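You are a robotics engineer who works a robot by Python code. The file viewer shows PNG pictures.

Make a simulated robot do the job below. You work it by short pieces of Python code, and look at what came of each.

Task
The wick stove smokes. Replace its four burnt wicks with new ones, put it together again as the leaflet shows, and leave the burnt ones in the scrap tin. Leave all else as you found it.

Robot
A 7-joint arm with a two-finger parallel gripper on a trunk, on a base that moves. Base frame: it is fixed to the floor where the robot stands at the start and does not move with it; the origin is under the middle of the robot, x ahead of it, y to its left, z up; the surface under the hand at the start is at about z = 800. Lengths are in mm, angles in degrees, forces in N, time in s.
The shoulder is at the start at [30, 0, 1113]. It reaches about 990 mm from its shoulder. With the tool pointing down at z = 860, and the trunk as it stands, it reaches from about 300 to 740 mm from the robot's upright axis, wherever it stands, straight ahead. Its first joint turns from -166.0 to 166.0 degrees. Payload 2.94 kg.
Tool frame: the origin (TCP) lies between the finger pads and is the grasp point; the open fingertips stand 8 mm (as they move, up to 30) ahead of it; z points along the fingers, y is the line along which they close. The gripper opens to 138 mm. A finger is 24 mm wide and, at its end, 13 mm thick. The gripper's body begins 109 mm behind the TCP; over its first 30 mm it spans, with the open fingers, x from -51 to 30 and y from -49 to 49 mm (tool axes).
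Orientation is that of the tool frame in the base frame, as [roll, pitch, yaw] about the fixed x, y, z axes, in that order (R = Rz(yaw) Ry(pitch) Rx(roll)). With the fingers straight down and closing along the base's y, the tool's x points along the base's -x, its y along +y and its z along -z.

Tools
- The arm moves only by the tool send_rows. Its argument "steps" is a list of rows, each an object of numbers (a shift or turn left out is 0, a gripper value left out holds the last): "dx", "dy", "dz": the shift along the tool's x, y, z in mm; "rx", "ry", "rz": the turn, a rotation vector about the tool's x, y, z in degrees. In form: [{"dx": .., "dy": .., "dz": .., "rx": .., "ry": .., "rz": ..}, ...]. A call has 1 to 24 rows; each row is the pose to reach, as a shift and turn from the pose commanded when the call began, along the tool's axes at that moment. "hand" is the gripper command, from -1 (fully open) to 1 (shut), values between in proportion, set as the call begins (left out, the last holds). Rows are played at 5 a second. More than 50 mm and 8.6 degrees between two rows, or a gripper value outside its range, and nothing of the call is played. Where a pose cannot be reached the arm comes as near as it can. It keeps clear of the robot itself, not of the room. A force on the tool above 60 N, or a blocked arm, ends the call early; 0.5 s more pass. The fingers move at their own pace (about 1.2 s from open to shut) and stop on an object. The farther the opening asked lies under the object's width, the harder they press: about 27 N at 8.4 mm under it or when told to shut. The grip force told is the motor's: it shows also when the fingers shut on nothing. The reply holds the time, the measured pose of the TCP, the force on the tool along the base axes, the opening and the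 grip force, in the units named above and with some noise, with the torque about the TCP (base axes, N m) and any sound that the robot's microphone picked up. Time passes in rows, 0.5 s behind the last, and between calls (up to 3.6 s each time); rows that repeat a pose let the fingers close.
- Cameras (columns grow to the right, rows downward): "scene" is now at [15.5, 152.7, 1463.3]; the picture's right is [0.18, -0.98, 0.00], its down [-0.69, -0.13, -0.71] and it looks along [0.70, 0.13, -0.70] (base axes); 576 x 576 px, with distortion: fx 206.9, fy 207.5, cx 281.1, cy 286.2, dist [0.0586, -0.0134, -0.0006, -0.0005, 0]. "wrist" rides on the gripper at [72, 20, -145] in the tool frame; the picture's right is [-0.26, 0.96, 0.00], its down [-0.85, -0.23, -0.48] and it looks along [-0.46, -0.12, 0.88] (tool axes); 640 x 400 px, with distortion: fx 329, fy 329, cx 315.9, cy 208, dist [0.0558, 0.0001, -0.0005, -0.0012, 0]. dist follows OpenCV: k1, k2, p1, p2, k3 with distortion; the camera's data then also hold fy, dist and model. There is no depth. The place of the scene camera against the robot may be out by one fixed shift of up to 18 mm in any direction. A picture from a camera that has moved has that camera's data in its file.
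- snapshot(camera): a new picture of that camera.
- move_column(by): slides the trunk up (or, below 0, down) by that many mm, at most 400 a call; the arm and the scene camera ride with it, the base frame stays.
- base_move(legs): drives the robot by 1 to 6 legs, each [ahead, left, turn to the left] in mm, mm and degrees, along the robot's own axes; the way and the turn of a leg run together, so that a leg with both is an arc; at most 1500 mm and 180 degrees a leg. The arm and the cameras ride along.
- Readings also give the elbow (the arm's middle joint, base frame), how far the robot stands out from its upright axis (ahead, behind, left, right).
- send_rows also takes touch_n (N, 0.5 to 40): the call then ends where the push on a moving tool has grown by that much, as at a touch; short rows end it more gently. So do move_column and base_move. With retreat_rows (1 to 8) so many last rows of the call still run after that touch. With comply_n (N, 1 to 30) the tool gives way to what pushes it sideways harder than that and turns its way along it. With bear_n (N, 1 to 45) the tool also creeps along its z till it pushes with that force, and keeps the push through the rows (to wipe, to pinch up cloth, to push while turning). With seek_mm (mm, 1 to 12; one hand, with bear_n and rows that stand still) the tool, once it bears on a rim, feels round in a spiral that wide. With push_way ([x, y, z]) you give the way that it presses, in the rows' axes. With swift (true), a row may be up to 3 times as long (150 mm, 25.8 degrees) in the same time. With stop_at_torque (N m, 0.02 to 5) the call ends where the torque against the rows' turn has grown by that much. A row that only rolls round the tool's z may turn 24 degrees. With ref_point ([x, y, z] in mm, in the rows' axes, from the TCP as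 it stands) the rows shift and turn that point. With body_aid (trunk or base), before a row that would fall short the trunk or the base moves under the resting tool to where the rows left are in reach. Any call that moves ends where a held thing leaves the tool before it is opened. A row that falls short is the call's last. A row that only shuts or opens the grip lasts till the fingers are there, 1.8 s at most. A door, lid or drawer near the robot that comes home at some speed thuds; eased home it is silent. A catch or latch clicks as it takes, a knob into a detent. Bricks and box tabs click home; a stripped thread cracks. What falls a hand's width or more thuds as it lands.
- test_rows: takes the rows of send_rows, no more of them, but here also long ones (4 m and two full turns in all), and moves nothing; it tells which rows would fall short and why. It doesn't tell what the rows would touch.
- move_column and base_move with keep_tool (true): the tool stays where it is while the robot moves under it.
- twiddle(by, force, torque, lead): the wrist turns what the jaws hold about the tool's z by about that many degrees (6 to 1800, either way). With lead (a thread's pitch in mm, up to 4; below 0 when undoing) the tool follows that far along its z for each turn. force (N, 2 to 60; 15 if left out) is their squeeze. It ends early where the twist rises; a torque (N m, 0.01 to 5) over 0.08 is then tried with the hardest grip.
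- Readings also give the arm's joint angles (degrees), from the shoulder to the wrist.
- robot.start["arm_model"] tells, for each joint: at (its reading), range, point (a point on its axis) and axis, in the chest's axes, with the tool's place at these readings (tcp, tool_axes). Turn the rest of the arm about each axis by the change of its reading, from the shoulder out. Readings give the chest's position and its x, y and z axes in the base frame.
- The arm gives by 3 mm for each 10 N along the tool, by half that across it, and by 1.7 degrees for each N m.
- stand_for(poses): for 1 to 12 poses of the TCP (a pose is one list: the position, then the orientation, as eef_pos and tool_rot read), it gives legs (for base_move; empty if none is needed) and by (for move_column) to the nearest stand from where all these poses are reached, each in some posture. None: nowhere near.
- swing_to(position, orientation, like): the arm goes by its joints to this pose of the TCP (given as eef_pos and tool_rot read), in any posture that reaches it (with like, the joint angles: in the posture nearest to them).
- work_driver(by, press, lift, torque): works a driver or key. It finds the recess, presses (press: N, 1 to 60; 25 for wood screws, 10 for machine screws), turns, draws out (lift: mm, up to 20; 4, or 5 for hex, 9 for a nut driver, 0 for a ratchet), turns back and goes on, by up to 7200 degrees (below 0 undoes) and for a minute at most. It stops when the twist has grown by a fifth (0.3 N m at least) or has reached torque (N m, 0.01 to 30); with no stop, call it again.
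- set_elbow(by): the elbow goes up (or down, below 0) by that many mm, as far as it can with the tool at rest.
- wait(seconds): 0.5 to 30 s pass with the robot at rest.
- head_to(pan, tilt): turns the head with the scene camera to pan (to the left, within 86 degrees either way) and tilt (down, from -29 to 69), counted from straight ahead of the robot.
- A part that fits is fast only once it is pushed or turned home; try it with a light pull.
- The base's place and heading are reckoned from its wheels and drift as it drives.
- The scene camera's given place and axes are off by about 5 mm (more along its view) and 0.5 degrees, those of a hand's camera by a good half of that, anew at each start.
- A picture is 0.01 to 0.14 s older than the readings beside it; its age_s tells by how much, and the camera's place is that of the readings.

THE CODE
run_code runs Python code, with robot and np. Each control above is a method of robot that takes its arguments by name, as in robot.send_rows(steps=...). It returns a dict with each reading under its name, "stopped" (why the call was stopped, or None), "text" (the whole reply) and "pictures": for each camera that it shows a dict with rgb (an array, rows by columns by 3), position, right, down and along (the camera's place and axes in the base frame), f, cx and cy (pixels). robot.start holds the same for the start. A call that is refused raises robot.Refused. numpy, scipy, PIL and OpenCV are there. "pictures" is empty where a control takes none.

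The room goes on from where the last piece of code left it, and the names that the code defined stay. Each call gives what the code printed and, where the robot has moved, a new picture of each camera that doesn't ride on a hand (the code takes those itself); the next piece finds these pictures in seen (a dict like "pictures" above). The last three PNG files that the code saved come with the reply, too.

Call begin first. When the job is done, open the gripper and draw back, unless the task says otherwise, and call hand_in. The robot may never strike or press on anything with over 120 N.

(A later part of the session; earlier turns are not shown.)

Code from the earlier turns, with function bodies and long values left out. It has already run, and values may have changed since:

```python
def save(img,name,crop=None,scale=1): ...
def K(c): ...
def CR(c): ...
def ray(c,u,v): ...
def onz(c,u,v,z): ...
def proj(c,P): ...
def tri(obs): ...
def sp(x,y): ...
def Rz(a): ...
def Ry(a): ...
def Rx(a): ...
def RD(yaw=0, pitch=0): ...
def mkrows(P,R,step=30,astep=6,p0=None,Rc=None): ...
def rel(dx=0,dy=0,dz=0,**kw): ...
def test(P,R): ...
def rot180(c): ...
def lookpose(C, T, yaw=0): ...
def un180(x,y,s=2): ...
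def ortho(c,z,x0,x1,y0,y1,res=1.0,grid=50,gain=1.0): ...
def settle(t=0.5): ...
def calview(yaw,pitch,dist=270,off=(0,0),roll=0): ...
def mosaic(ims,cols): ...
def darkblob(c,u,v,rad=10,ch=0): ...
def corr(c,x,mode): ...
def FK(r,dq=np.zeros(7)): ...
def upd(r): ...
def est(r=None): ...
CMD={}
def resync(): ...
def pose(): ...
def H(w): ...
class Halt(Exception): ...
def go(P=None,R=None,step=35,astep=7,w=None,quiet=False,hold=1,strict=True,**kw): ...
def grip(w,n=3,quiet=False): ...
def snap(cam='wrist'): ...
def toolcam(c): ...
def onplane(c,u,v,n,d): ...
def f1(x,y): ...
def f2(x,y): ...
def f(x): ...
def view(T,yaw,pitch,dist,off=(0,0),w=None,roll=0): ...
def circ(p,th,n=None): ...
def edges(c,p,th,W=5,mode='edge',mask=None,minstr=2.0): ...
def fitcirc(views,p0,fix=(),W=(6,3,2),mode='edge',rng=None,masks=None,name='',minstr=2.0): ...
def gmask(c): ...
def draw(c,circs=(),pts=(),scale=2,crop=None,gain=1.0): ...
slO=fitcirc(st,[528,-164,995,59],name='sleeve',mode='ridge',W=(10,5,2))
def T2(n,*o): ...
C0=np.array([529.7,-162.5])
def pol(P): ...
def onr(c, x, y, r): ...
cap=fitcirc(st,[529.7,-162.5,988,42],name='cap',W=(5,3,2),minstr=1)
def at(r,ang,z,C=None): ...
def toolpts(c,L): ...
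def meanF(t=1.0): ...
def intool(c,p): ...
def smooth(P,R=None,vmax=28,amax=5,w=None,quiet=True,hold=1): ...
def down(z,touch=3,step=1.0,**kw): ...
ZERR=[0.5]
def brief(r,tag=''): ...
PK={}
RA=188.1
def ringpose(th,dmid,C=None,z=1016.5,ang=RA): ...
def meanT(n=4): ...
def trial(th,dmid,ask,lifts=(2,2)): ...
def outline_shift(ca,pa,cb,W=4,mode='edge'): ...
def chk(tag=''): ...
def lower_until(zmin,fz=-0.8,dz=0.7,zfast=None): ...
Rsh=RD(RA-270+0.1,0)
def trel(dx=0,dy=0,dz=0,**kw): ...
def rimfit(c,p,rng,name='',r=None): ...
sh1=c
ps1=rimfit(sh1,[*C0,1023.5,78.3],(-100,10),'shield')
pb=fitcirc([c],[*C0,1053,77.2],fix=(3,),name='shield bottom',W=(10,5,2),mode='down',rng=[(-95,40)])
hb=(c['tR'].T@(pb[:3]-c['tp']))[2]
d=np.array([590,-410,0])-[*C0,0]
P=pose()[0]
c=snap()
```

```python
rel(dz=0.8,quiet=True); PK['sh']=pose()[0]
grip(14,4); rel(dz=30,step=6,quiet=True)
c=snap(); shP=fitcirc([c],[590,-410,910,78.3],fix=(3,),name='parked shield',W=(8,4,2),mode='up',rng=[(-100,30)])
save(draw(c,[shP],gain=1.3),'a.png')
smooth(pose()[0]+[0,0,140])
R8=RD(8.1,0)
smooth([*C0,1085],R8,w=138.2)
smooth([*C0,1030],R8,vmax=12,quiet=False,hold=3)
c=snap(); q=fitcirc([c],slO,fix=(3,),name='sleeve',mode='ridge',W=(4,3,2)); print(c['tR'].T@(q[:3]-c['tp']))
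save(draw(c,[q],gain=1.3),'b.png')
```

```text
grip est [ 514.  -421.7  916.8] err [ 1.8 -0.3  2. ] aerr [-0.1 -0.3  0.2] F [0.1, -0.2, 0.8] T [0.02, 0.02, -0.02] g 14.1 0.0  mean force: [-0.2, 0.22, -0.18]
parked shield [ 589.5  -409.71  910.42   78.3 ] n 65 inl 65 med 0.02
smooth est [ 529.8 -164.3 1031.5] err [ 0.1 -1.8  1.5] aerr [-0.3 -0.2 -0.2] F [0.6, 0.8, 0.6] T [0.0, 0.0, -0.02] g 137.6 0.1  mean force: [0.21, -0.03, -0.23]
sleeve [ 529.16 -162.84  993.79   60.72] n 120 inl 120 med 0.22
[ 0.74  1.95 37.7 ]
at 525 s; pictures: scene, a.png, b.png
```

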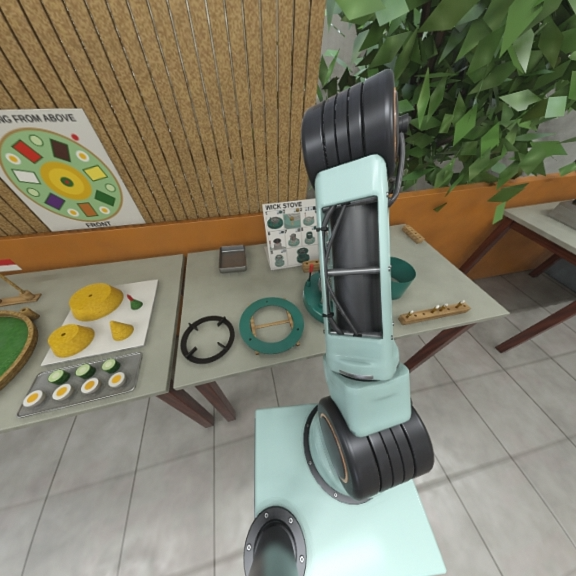

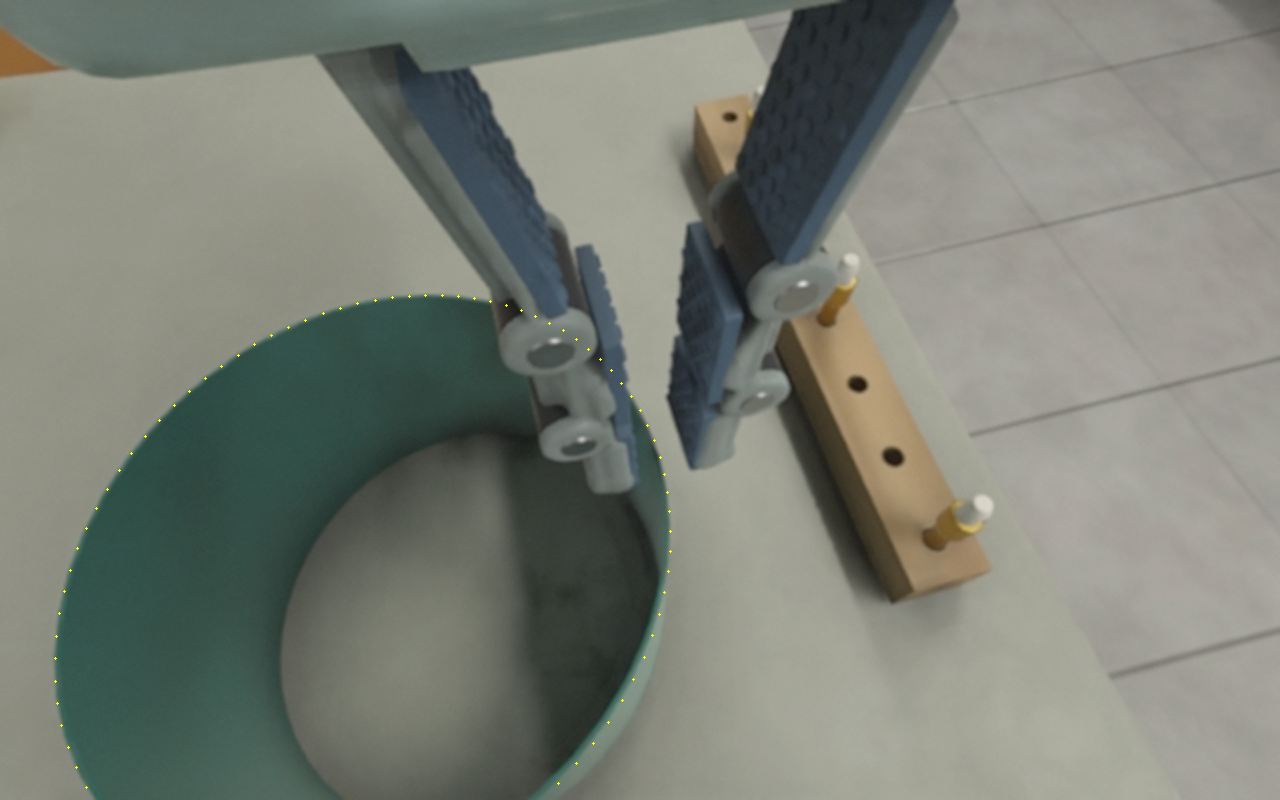

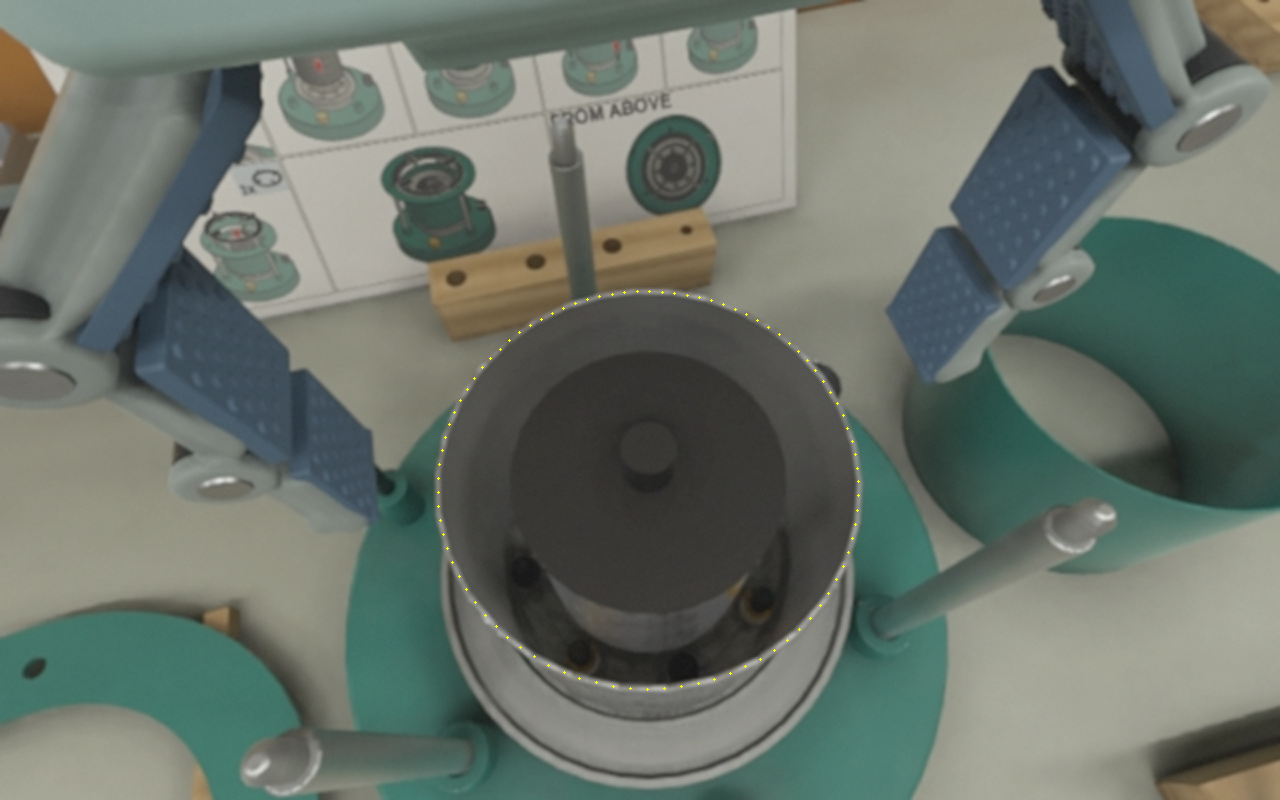

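```python
def centre(p0,mode='ridge',name='',tgt=(0,0),tol=0.4,n=3,**kw):
    for i in range(n):
        c=snap(); q=fitcirc([c],p0,fix=(3,),name=name,mode=mode,W=(4,3,2),**kw); t=c['tR'].T@(q[:3]-c['tp']); print('   in tool',t)
        e=t[:2]-tgt
        if np.abs(e).max()<tol or i==n-1: return c,q,t
        trel(e[0],e[1],0,quiet=True,hold=2)
trel(0.7,1.9,0,quiet=True)
r=down(986,touch=3,step=3)
c,q,t=centre(slO,name='sleeve'); Pos=pose()[0]; print(Pos,est()[0])
grip(126,3); grip(0,6); print(meanT(2))
os0=snap(); pos0=fitcirc([os0],slO,fix=(3,),name='sleeve',mode='ridge',W=(3,2)); print(os0['tR'].T@(pos0[:3]-os0['tp']))
rel(dz=8,step=1,touch_n=6,hold=2); print(meanT(2))
rel(dz=30,step=3,touch_n=3,hold=2)
c=snap(); print(np.round(outline_shift(os0,pos0,c,mode='ridge')[::4,1],1))
save(draw(os0,gain=1.3),'a.png');save(draw(c,gain=1.3),'b.png')
```

```text
sleeve [ 529.95 -162.21  994.57   60.72] n 109 inl 92 med 0.31
   in tool [ 0.14 -0.51 -7.44]
sleeve [ 529.73 -162.65  994.03   60.72] n 112 inl 97 med 0.28
   in tool [-0.19  0.6  -7.21]
sleeve [ 529.08 -162.    994.43   60.72] n 112 inl 96 med 0.27
   in tool [ 0.14 -0.55 -7.34]
[ 528.77 -160.62  986.  ] [ 529.06 -161.44  986.99]
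grip est [ 528.9 -161.6  986.8] err [ 0.1 -1.   0.8] aerr [-0.2 -0.2  0. ] F [0.0, -0.6, -0.4] T [-0.02, 0.02, 0.0] g 125.7 0.1  mean force: [-0.06, 0.15, 0.16]
grip est [ 528.9 -161.8  987.4] err [ 0.1 -1.2  1.4] aerr [-0.3 -0.3  0.2] F [0.1, 0.2, -0.3] T [0.06, 0.03, 0.03] g 122.3 26.8  mean force: [-0.1, -0.12, 0.43]
(array([-0.8 ,  0.65,  0.25]), array([-0.01, -0.05,  0.03]))
sleeve [ 528.88 -161.41  994.09   60.72] n 112 inl 100 med 0.26
[ 0.17  0.3  -7.  ]
go est [ 528.9 -162.4  994.1] err [ 0.2 -1.8  0.1] aerr [-0.3 -0.2  0.1] F [0.5, 0.3, -1.6] T [0.02, -0.01, 0.01] g 122.3 26.9  mean force: [0.06, -0.04, -1.35]
(array([ 0.25,  0.15, -1.7 ]), array([ 0.02, -0.02,  0.01]))
go est [ 528.3 -162.2 1024.4] err [-0.5 -1.6  0.4] aerr [-0.3 -0.3  0.1] F [-0.5, 0.1, -2.1] T [-0.04, 0.02, 0.03] g 122.3 26.8  mean force: [-0.09, -0.08, -1.54]
[ 0.3  0.   2.3  1.   2.   0.   0.   0.   0.   0.   0.   0.   0.   0.   0.5  0.3  1.   0.   0.5  0.2  0.   0.  -0.5  3.3  3.5  0.8 -0.3]
at 540 s; pictures: scene, a.png, b.png
```

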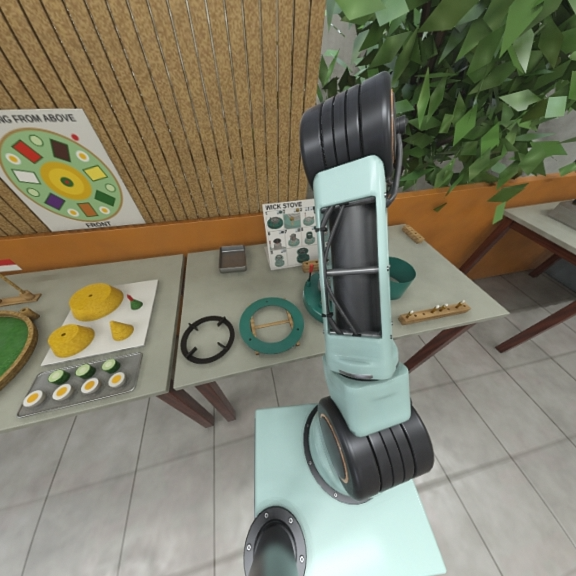

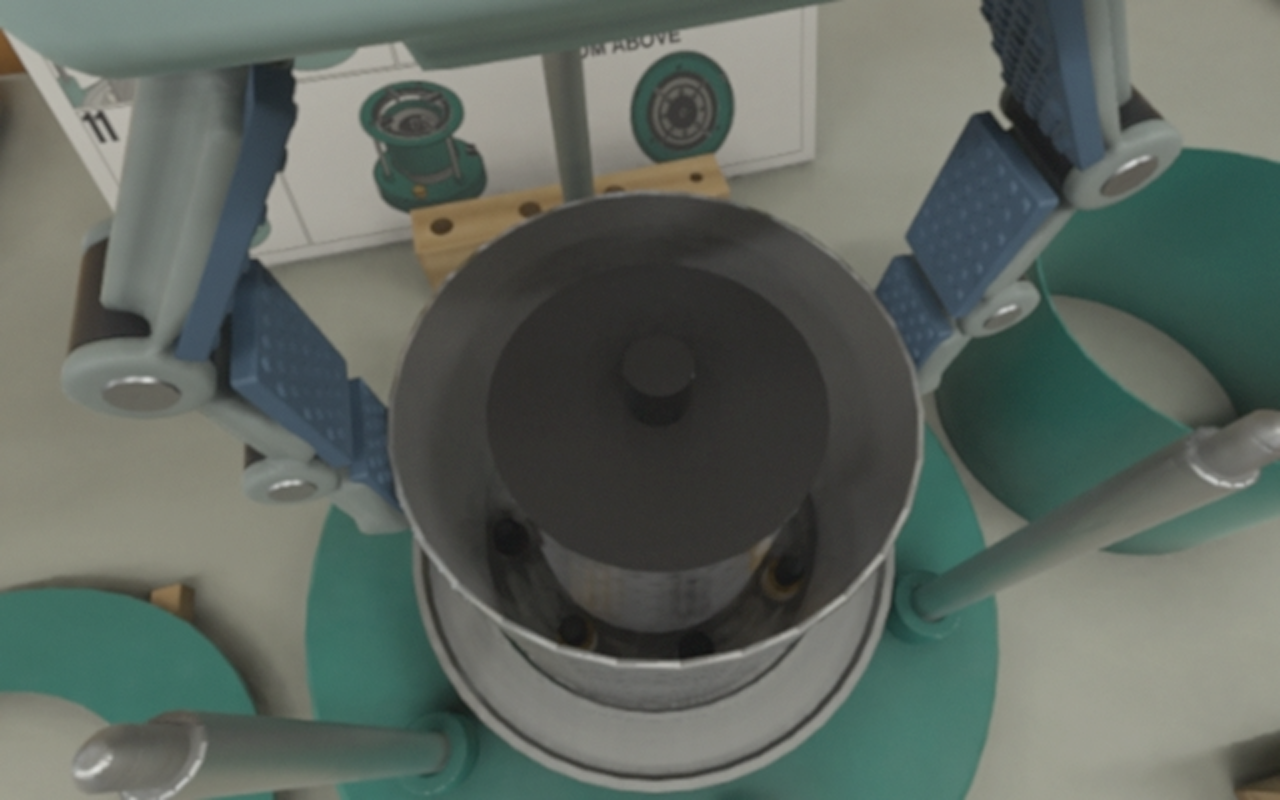

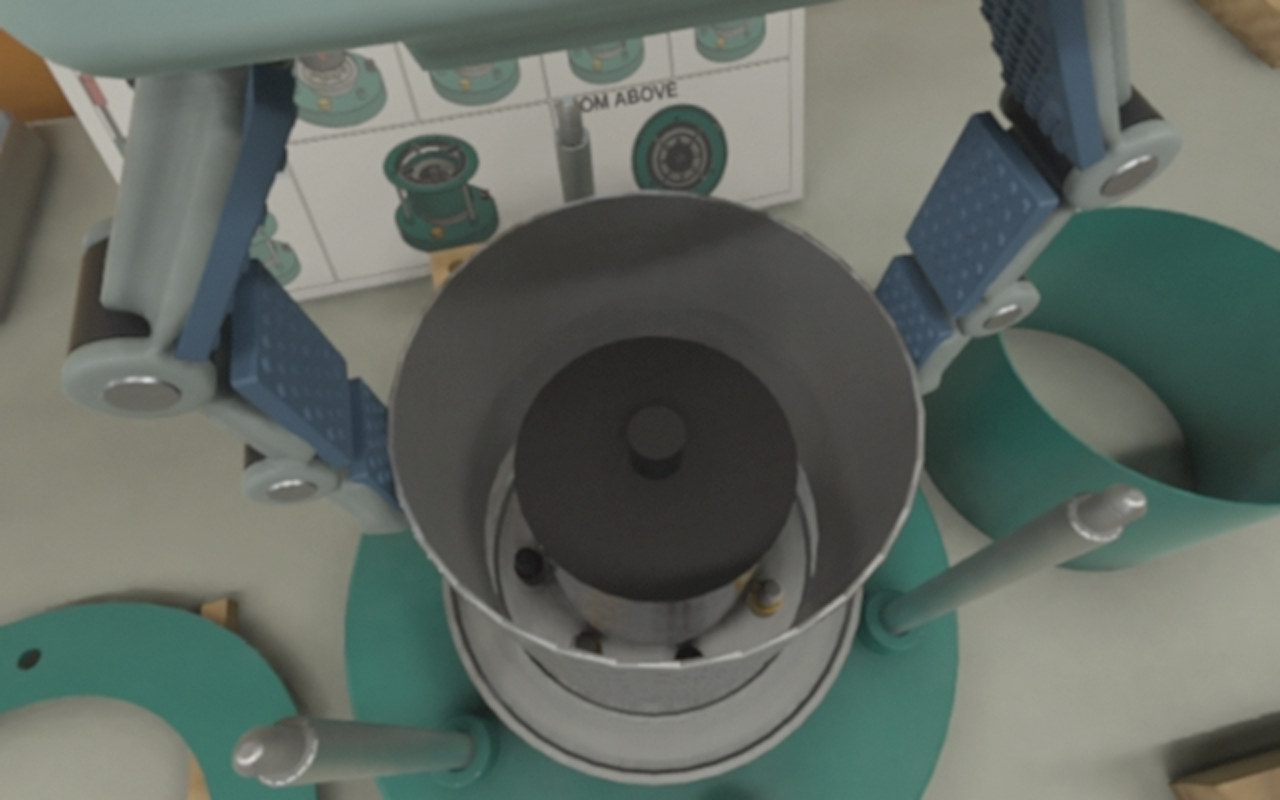

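```python
rel(dz=60,step=5,touch_n=3,quiet=True)
smooth(pose()[0]+[0,0,55],vmax=12)
c=snap(); pb=fitcirc([c],[*C0,1046,60],fix=(3,),name='sleeve bottom',W=(8,4,2),mode='down',rng=[(-100,100)]); print(c['tR'].T@(pb[:3]-c['tp']))
save(draw(c,[pb],gain=1.3),'a.png')
d=np.array([628,25,0])-[*C0,0]
smooth(pose()[0]+d,vmax=16)
P=pose()[0]; P[2]=965; smooth(P,vmax=16)
c=snap(); save(draw(c,gain=1.3),'b.png')
```

```text
sleeve bottom [ 528.69 -161.04 1048.9    60.  ] n 75 inl 71 med 0.04
[ 1.3   0.84 91.42]
at 552 s; pictures: scene, a.png, b.png
```

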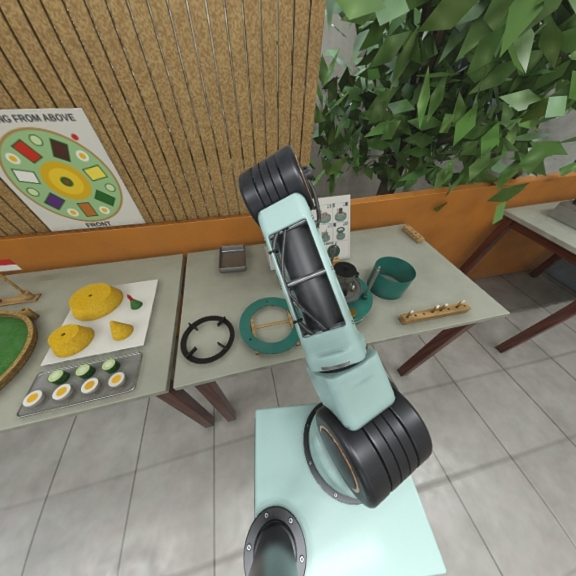

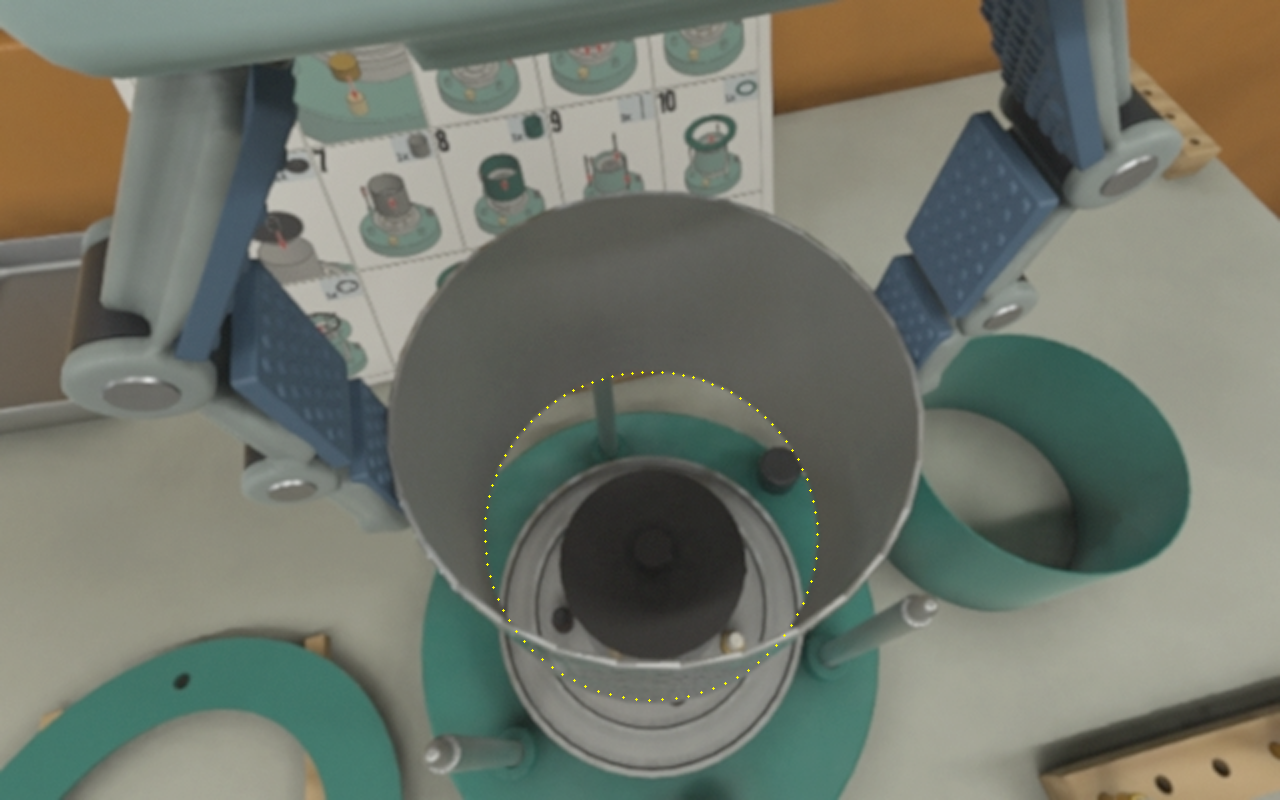

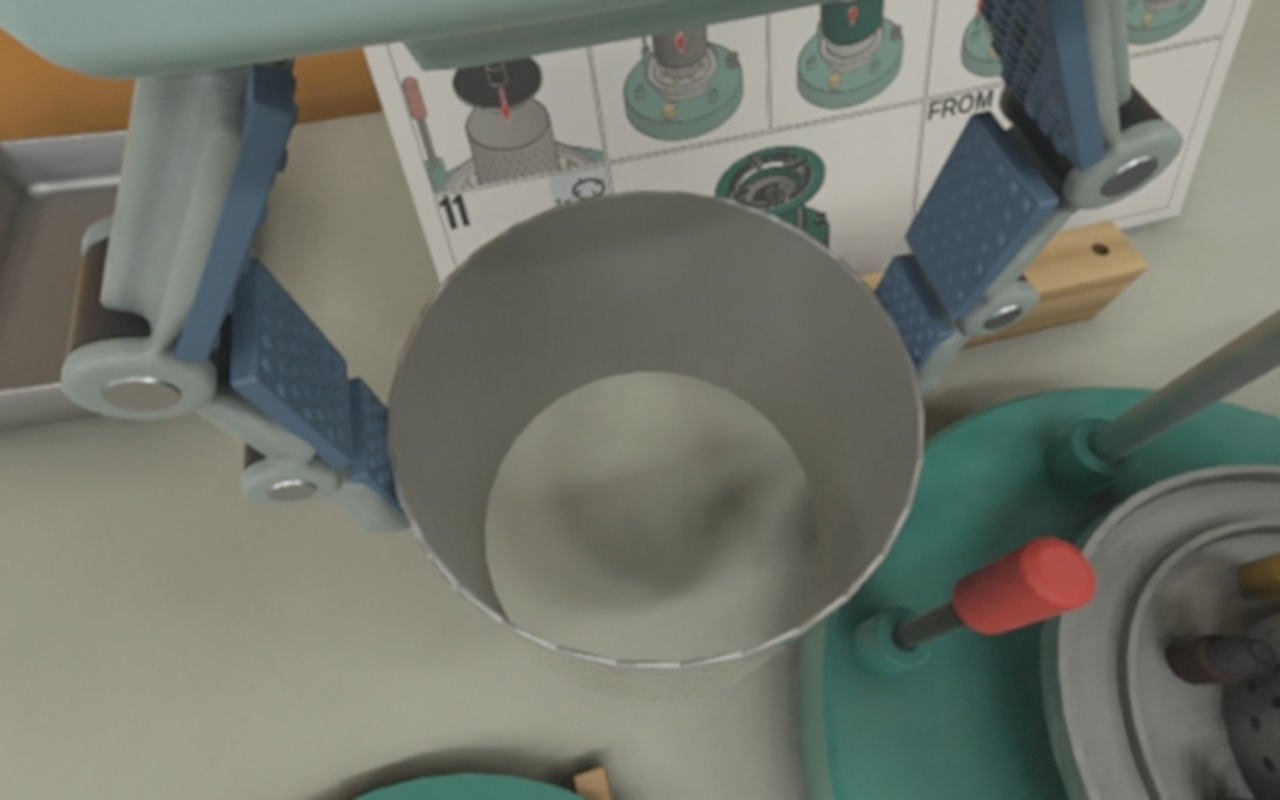

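```python
go([*pose()[0][:2],903],step=5,touch_n=3,quiet=True)
lower_until(886,fz=0.0,dz=0.8,zfast=896)
PK['os']=pose()[0]; print(PK['os'])
grip(138.2,4); rel(dz=40,step=8,quiet=True)
c=snap(); osP=fitcirc([c],[628,25,900,60.72],fix=(3,),name='parked sleeve',mode='ridge',W=(5,3,2))
smooth(pose()[0]+[0,0,150])
st5=[view([*C0,930],8,0,360),view([*C0,930],-80,5,360),view([*C0,930],98,5,360)]
for c,n in zip(st5,'abc'): save(draw(c,gain=1.3,scale=4,crop=(170,80,470,330)),n+'.png'); print(c['tp'])
```

```text
895.2 894.8 [-0.05 -0.45 -1.5 ] [ 0.   -0.01 -0.01]
894.4 894.2 [ 0.25  0.15 -1.85] [ 0.01 -0.01 -0.01]
893.6 893.4 [ 0.35 -0.55 -1.5 ] [-0.01  0.    0.01]
892.8 892.5 [-0.05 -0.25 -2.2 ] [-0.01  0.02 -0.01]
892.0 891.9 [-0.25  0.65 -0.65] [-0.01  0.01  0.02]
891.2 891.6 [ 0.1  -0.55  0.25] [ 0.07  0.04 -0.02]
[627.07  26.88 891.2 ]
grip est [628.6  26.5 890.8] err [ 1.6 -0.3 -0.4] aerr [-0.3 -0.2  0.1] F [-0.5, -0.8, -0.1] T [0.01, -0.02, -0.01] g 137.9 0.0  mean force: [0.03, 0.07, -0.15]
parked sleeve [628.72  26.58 898.22  60.72] n 114 inl 112 med 0.25
[ 433.89 -148.66 1102.8 ]
[ 535.08  -51.45 1092.79]
[ 520.74 -275.27 1093.67]
at 583 s; pictures: scene, a.png, b.png, c.png
```

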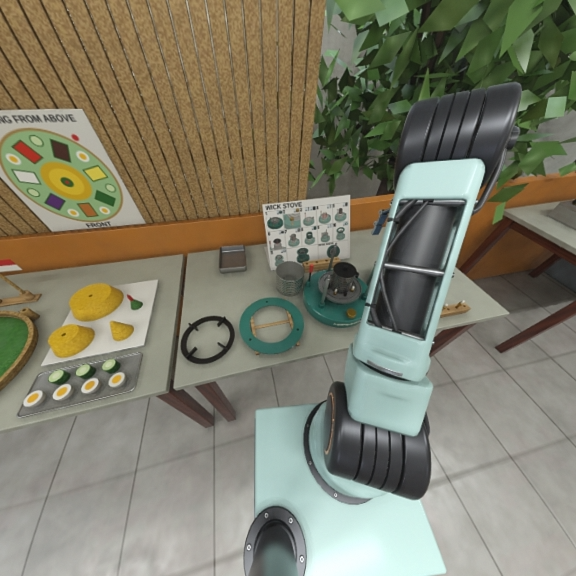

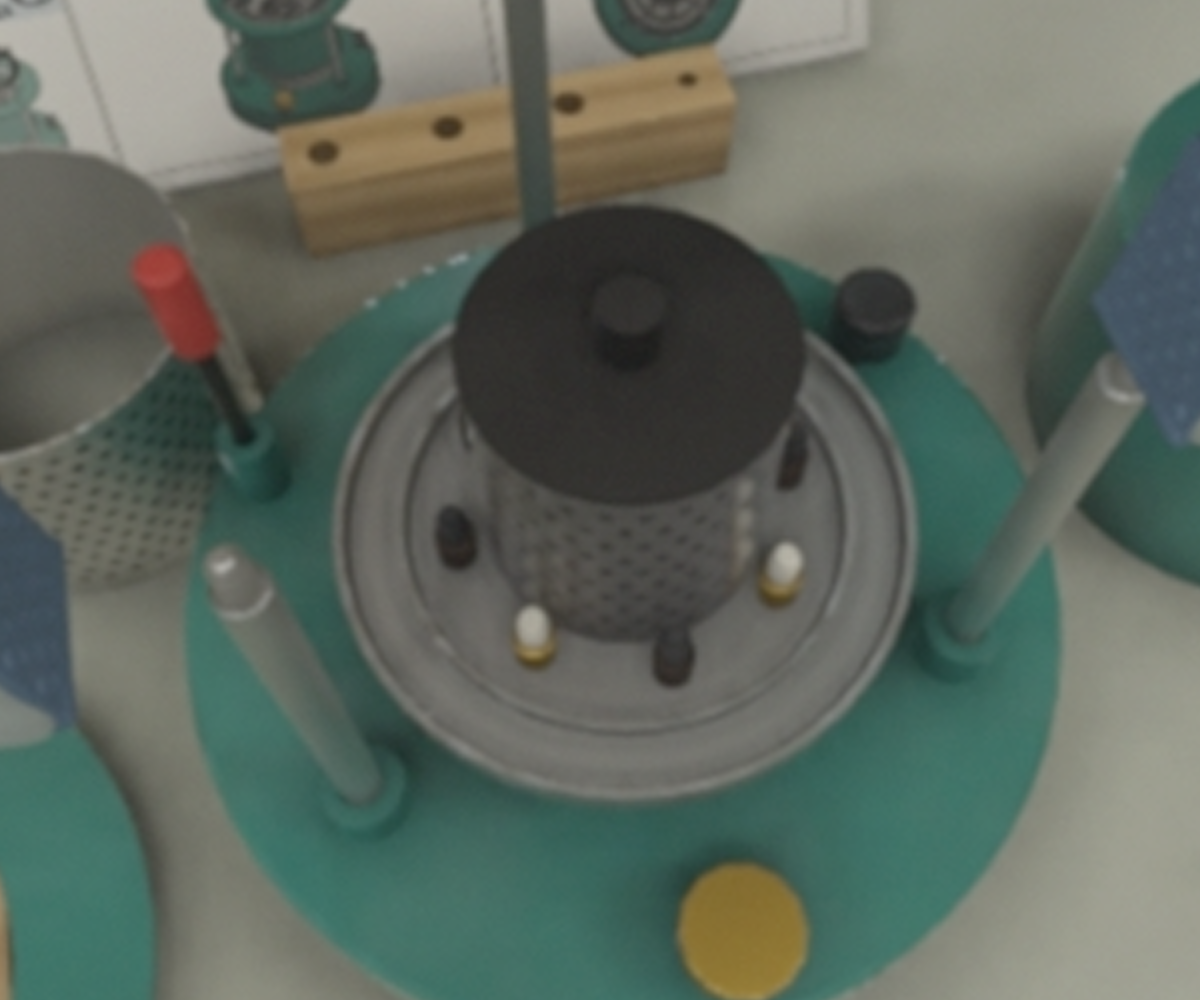

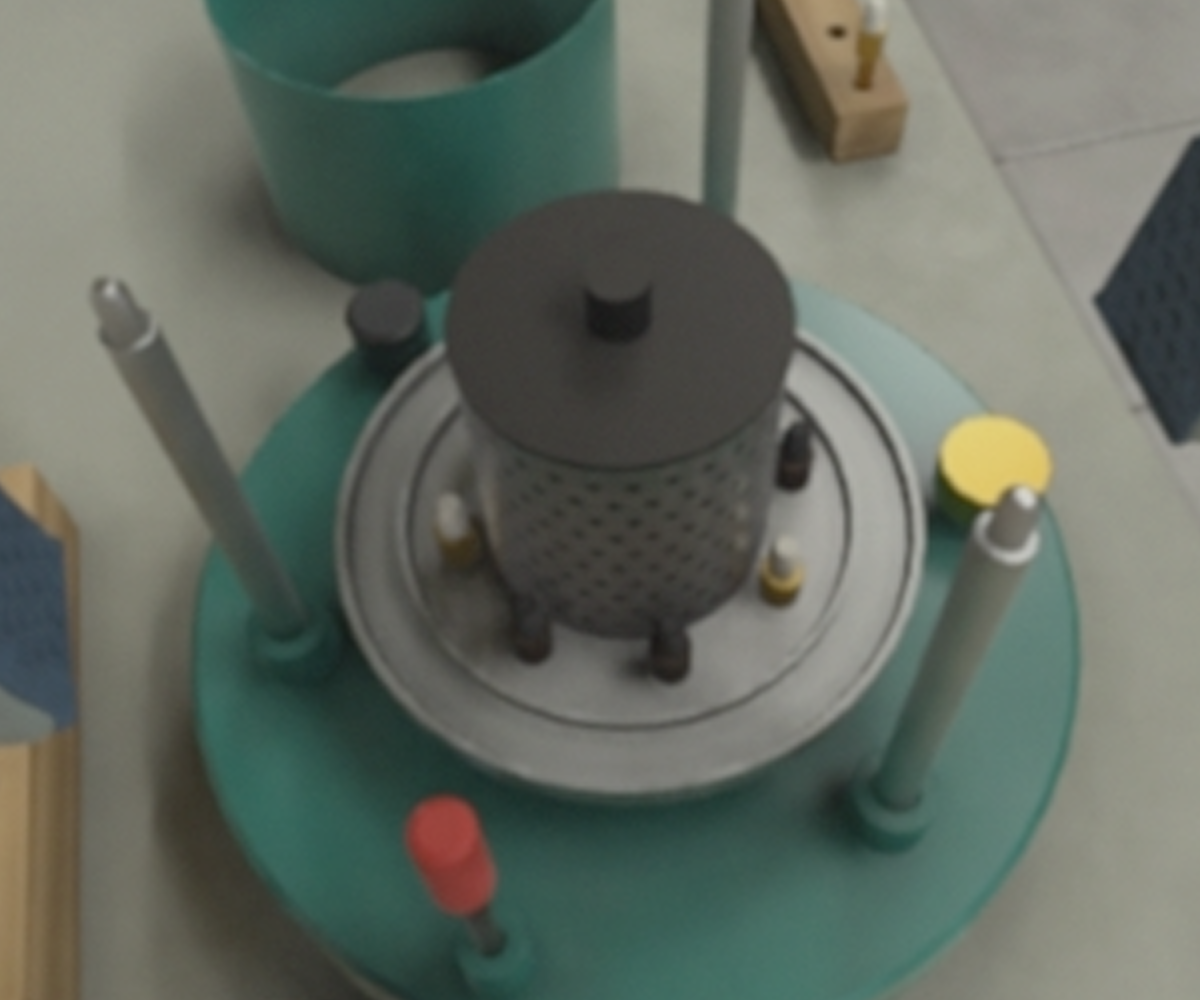

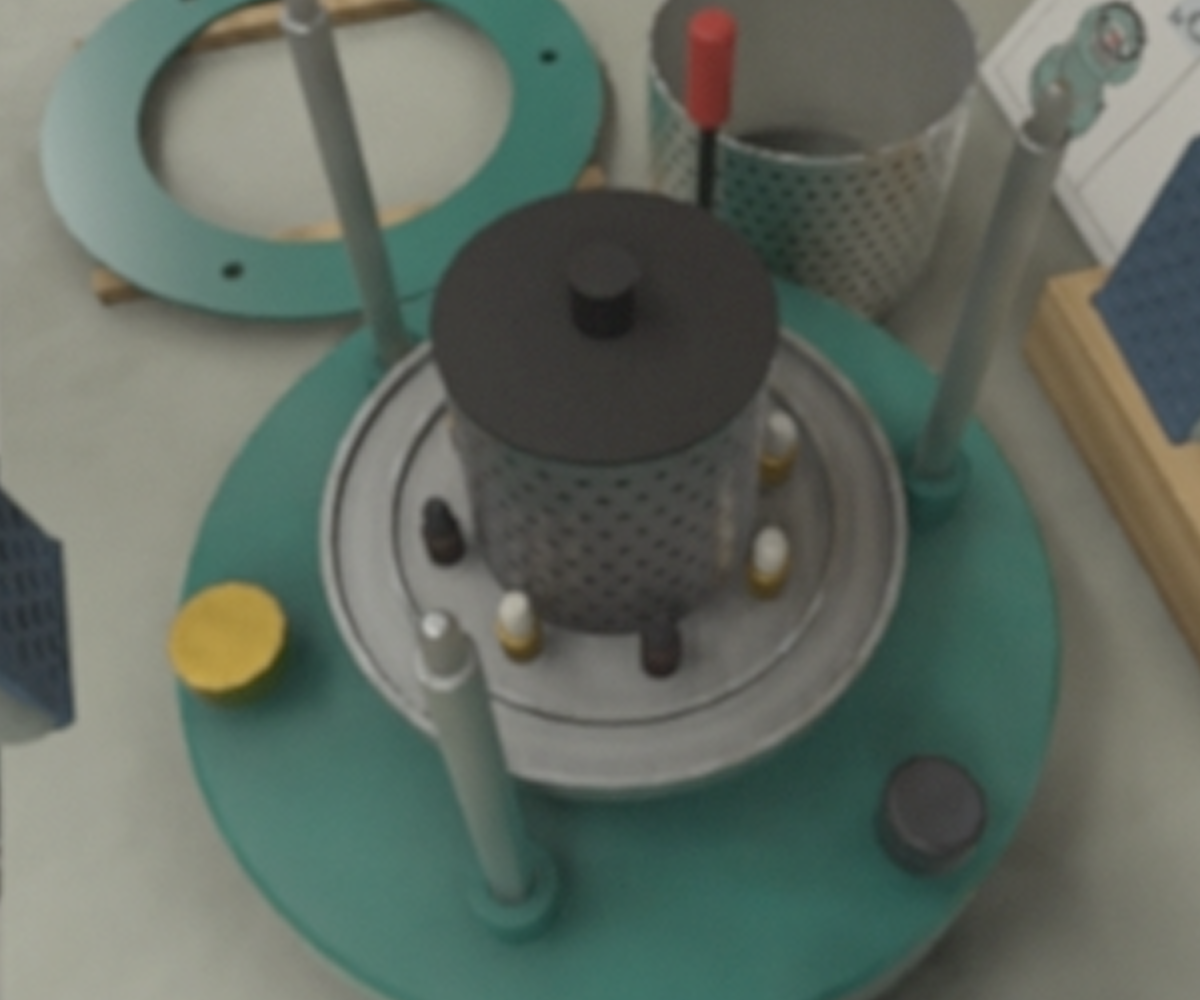

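```python
smooth([*C0,1090],R8,w=30)
smooth([529.0,-161.2,1036],R8,vmax=12,hold=2)
c,q,t=centre(cap,mode='edge',name='cap',minstr=1,n=2)
r=down(1014,touch=3,step=2); brief(r)
c=snap(); q=fitcirc([c],cap,fix=(3,),name='cap',W=(4,2),minstr=1); print(c['tR'].T@(q[:3]-c['tp']))
Pcap=pose()[0]; print(Pcap)
grip(19,3); grip(0,5); print(meanT(2))
cp0=snap(); pc0=fitcirc([cp0],cap,fix=(3,),name='cap',W=(4,2),minstr=1); print(cp0['tR'].T@(pc0[:3]-cp0['tp']))
rel(dz=5,step=0.7,touch_n=6,hold=2); print(meanT(2))
rel(dz=25,step=3,touch_n=4,hold=2); print(meanT(2))
c=snap(); save(draw(cp0,[pc0],gain=1.3),'a.png');save(draw(c,gain=1.3),'b.png')
```

```text
cap [ 529.52 -162.82  984.53   41.95] n 98 inl 87 med 0.24
   in tool [-0.13 -0.38 51.67]
go est [ 530.3 -163.8 1015.3] err [ 1.3 -2.6  1.3] aerr [ 0.  -0.3  0.2] F [0.3, 0.5, -0.5] T [-0.04, 0.0, 0.02] g 30.1 0.0 STOP:stopped in row 12: the force on the tool changed by as much as was asked; t 
 est [ 530.3 -163.8 1015.3] err [ 1.3 -2.6  1.5] aerr [ 0.  -0.3  0.2] F [0.3, 0.5, -0.5] T [-0.04, 0.0, 0.02] g 30.1 0.0 STOP:stopped in row 12: the force on the tool changed by as much as was asked; t 
cap [ 529.89 -163.07  984.5    41.95] n 99 inl 87 med 0.2
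[ 0.46  0.58 30.91]
[ 529.   -161.2  1013.78]
grip est [ 529.9 -163.7 1015.6] err [ 0.9 -2.5  1.8] aerr [ 0.1 -0.3  0.2] F [1.1, -0.2, 0.0] T [-0.01, 0.04, -0.02] g 18.4 0.1  mean force: [0.15, -0.01, 0.18]
grip est [ 529.8 -163.7 1015. ] err [ 0.8 -2.5  1.2] aerr [ 0.1 -0.3  0.2] F [-0.3, -0.5, -0.2] T [-0.01, -0.01, -0.02] g 15.9 26.9  mean force: [-0.05, 0.32, 0.28]
(array([-0.15,  0.  , -1.  ]), array([ 0.02,  0.  , -0.01]))
cap [ 529.58 -163.33  984.15   41.95] n 92 inl 80 med 0.22
[ 0.4   0.23 31.05]
go est [ 529.7 -164.  1019.1] err [ 0.7 -2.8  0.3] aerr [ 0.1 -0.3  0.2] F [0.6, 0.4, 0.0] T [0.01, -0.01, 0.02] g 15.9 27.1  mean force: [0.0, 0.62, -0.53]
(array([ 0.  ,  0.4 , -0.75]), array([-0.01, -0.03, -0.04]))
go est [ 529.7 -163.4 1045.6] err [ 0.7 -2.2  1.8] aerr [ 0.1 -0.3  0.1] F [-0.3, -0.4, -1.2] T [-0.04, -0.03, 0.03] g 15.9 26.8  mean force: [-0.09, 0.17, -1.08]
(array([ 0.15,  0.05, -0.9 ]), array([0.04, 0.  , 0.01]))
at 604 s; pictures: scene, a.png, b.png
```

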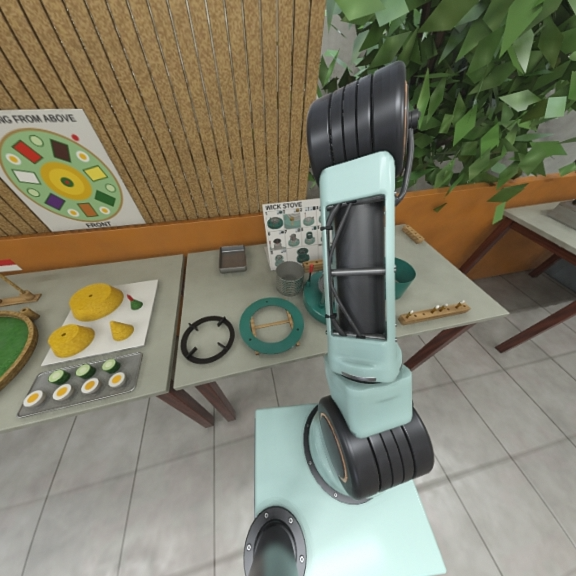

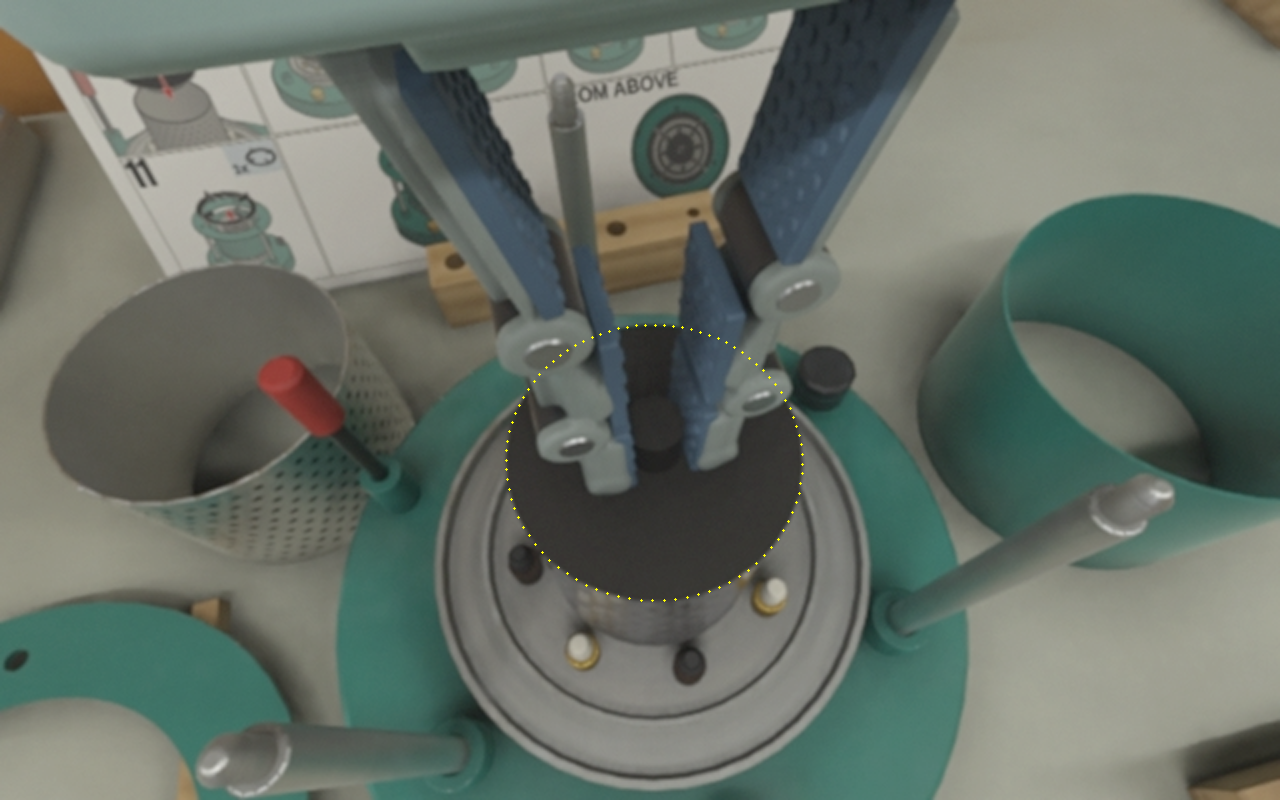

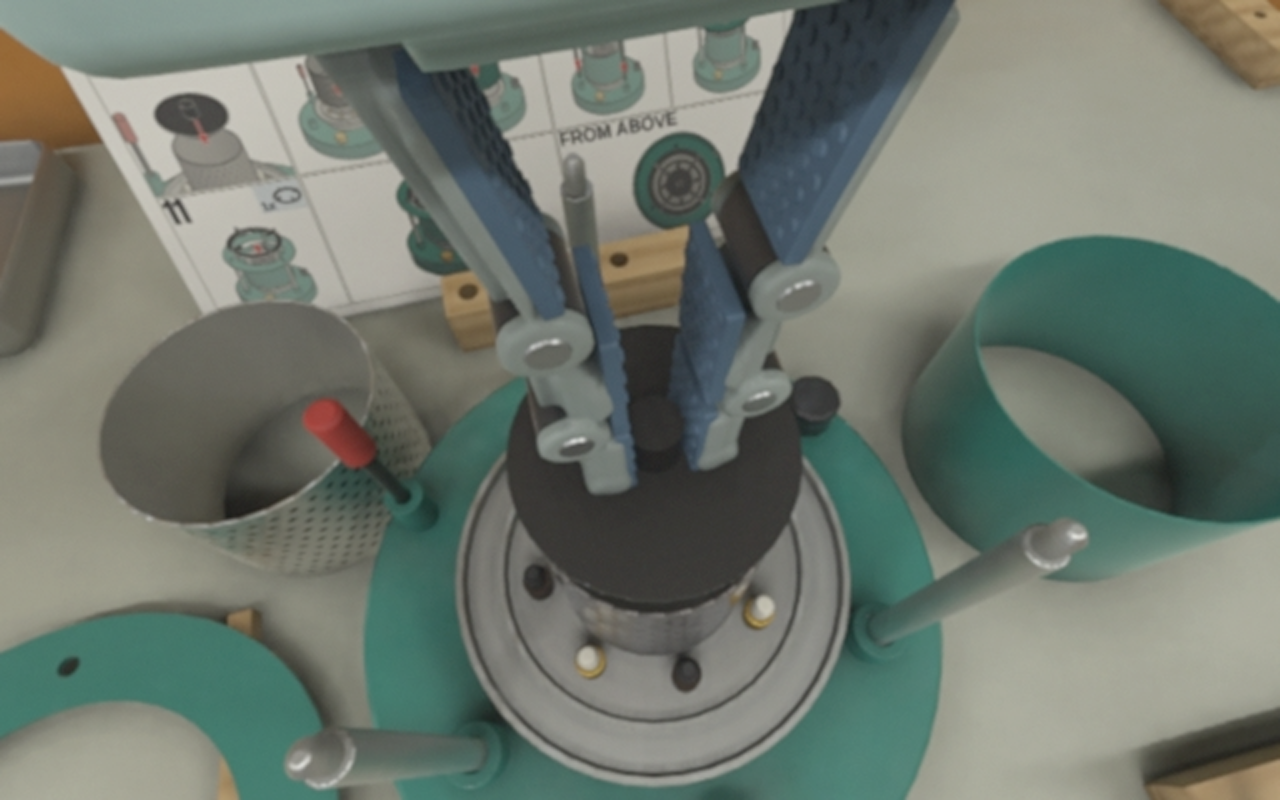

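```python
smooth(pose()[0]+[0,0,50],vmax=14)
smooth([560,262,1095],vmax=24)
smooth([560,262,865],vmax=20)
c=snap(); save(draw(c,gain=1.3),'a.png')
r=down(825,touch=2.5,step=1); print(meanT(2),pose()[0],est()[0])
```

```text
go est [561.5 261.  839.7] err [ 1.5 -1.  14.7] aerr [ 0.1 -0.3  0.2] F [0.1, -0.3, 0.3] T [0.03, -0.06, -0.02] g 15.9 27.3 STOP:stopped in row 7: the force on the tool changed by as much as was asked; th 
(array([0.35, 0.2 , 0.1 ]), array([-0.03, -0.03,  0.01])) [560.   262.   838.19] [561.51 261.02 839.69]
at 624 s; pictures: scene, a.png
```

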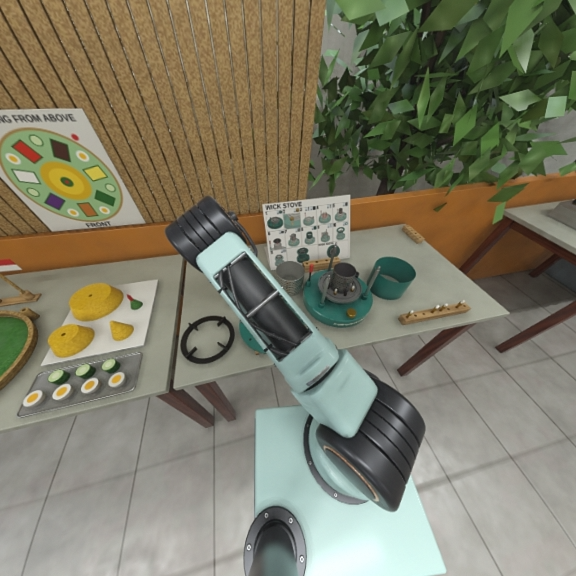

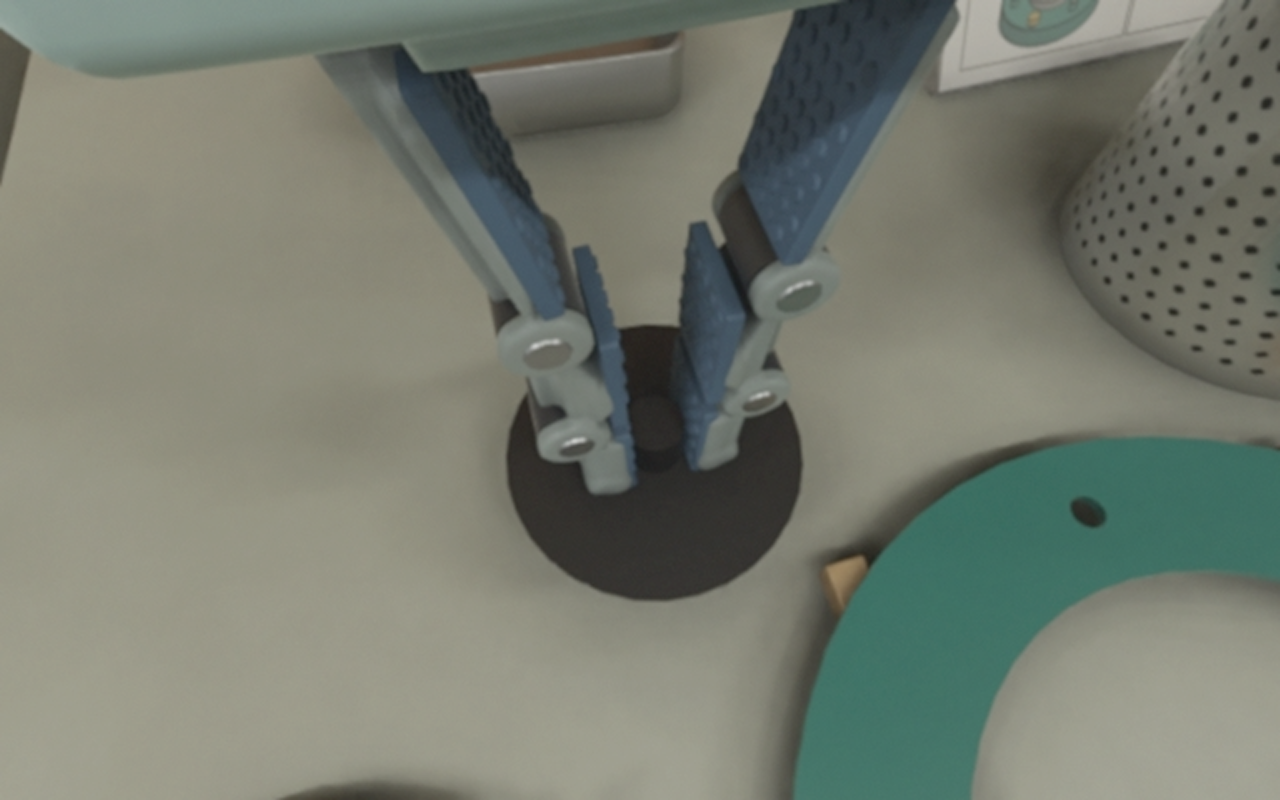

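```python
rel(dz=0.5,quiet=True); grip(26,4); rel(dz=30,step=6,quiet=True)
c=snap(); capP=fitcirc([c],[561,261,809,41.95],fix=(3,),name='parked cap',W=(5,3,2),minstr=1)
E=[est()[0]-CMD['p']]
smooth([560,262,1095]); E.append(est()[0]-CMD['p'])
smooth([*C0,1095],w=96); E.append(est()[0]-CMD['p'])
smooth([*C0,1040],vmax=14,hold=2); E.append(est()[0]-CMD['p']); print(np.array(E))
CMD['p']+=np.mean(E,0); ZERR[0]=0.3
c=snap(); isO=fitcirc([c],[*C0,982,35],fix=(2,),name='inner sleeve',W=(8,4,2),mode='ridge'); print(c['tR'].T@(isO[:3]-c['tp']))
save(draw(c,[isO],gain=1.3),'a.png')
```

```text
grip est [561.5 261.  839.7] err [ 1.5 -1.   1. ] aerr [ 0.1 -0.3  0.2] F [-1.0, 0.0, -0.8] T [-0.02, 0.02, -0.01] g 26.1 0.1  mean force: [0.26, -0.1, 0.06]
parked cap [561.23 260.86 808.12  41.95] n 100 inl 93 med 0.04
[[ 1.36  0.07  1.47]
 [-0.2  -0.63  1.86]
 [ 3.06 -0.61  0.41]
 [ 1.15 -0.85  1.22]]
inner sleeve [ 530.69 -162.44  982.     40.22] n 112 inl 101 med 0.24
[ 0.4   1.08 59.01]
at 637 s; pictures: scene, a.png
```

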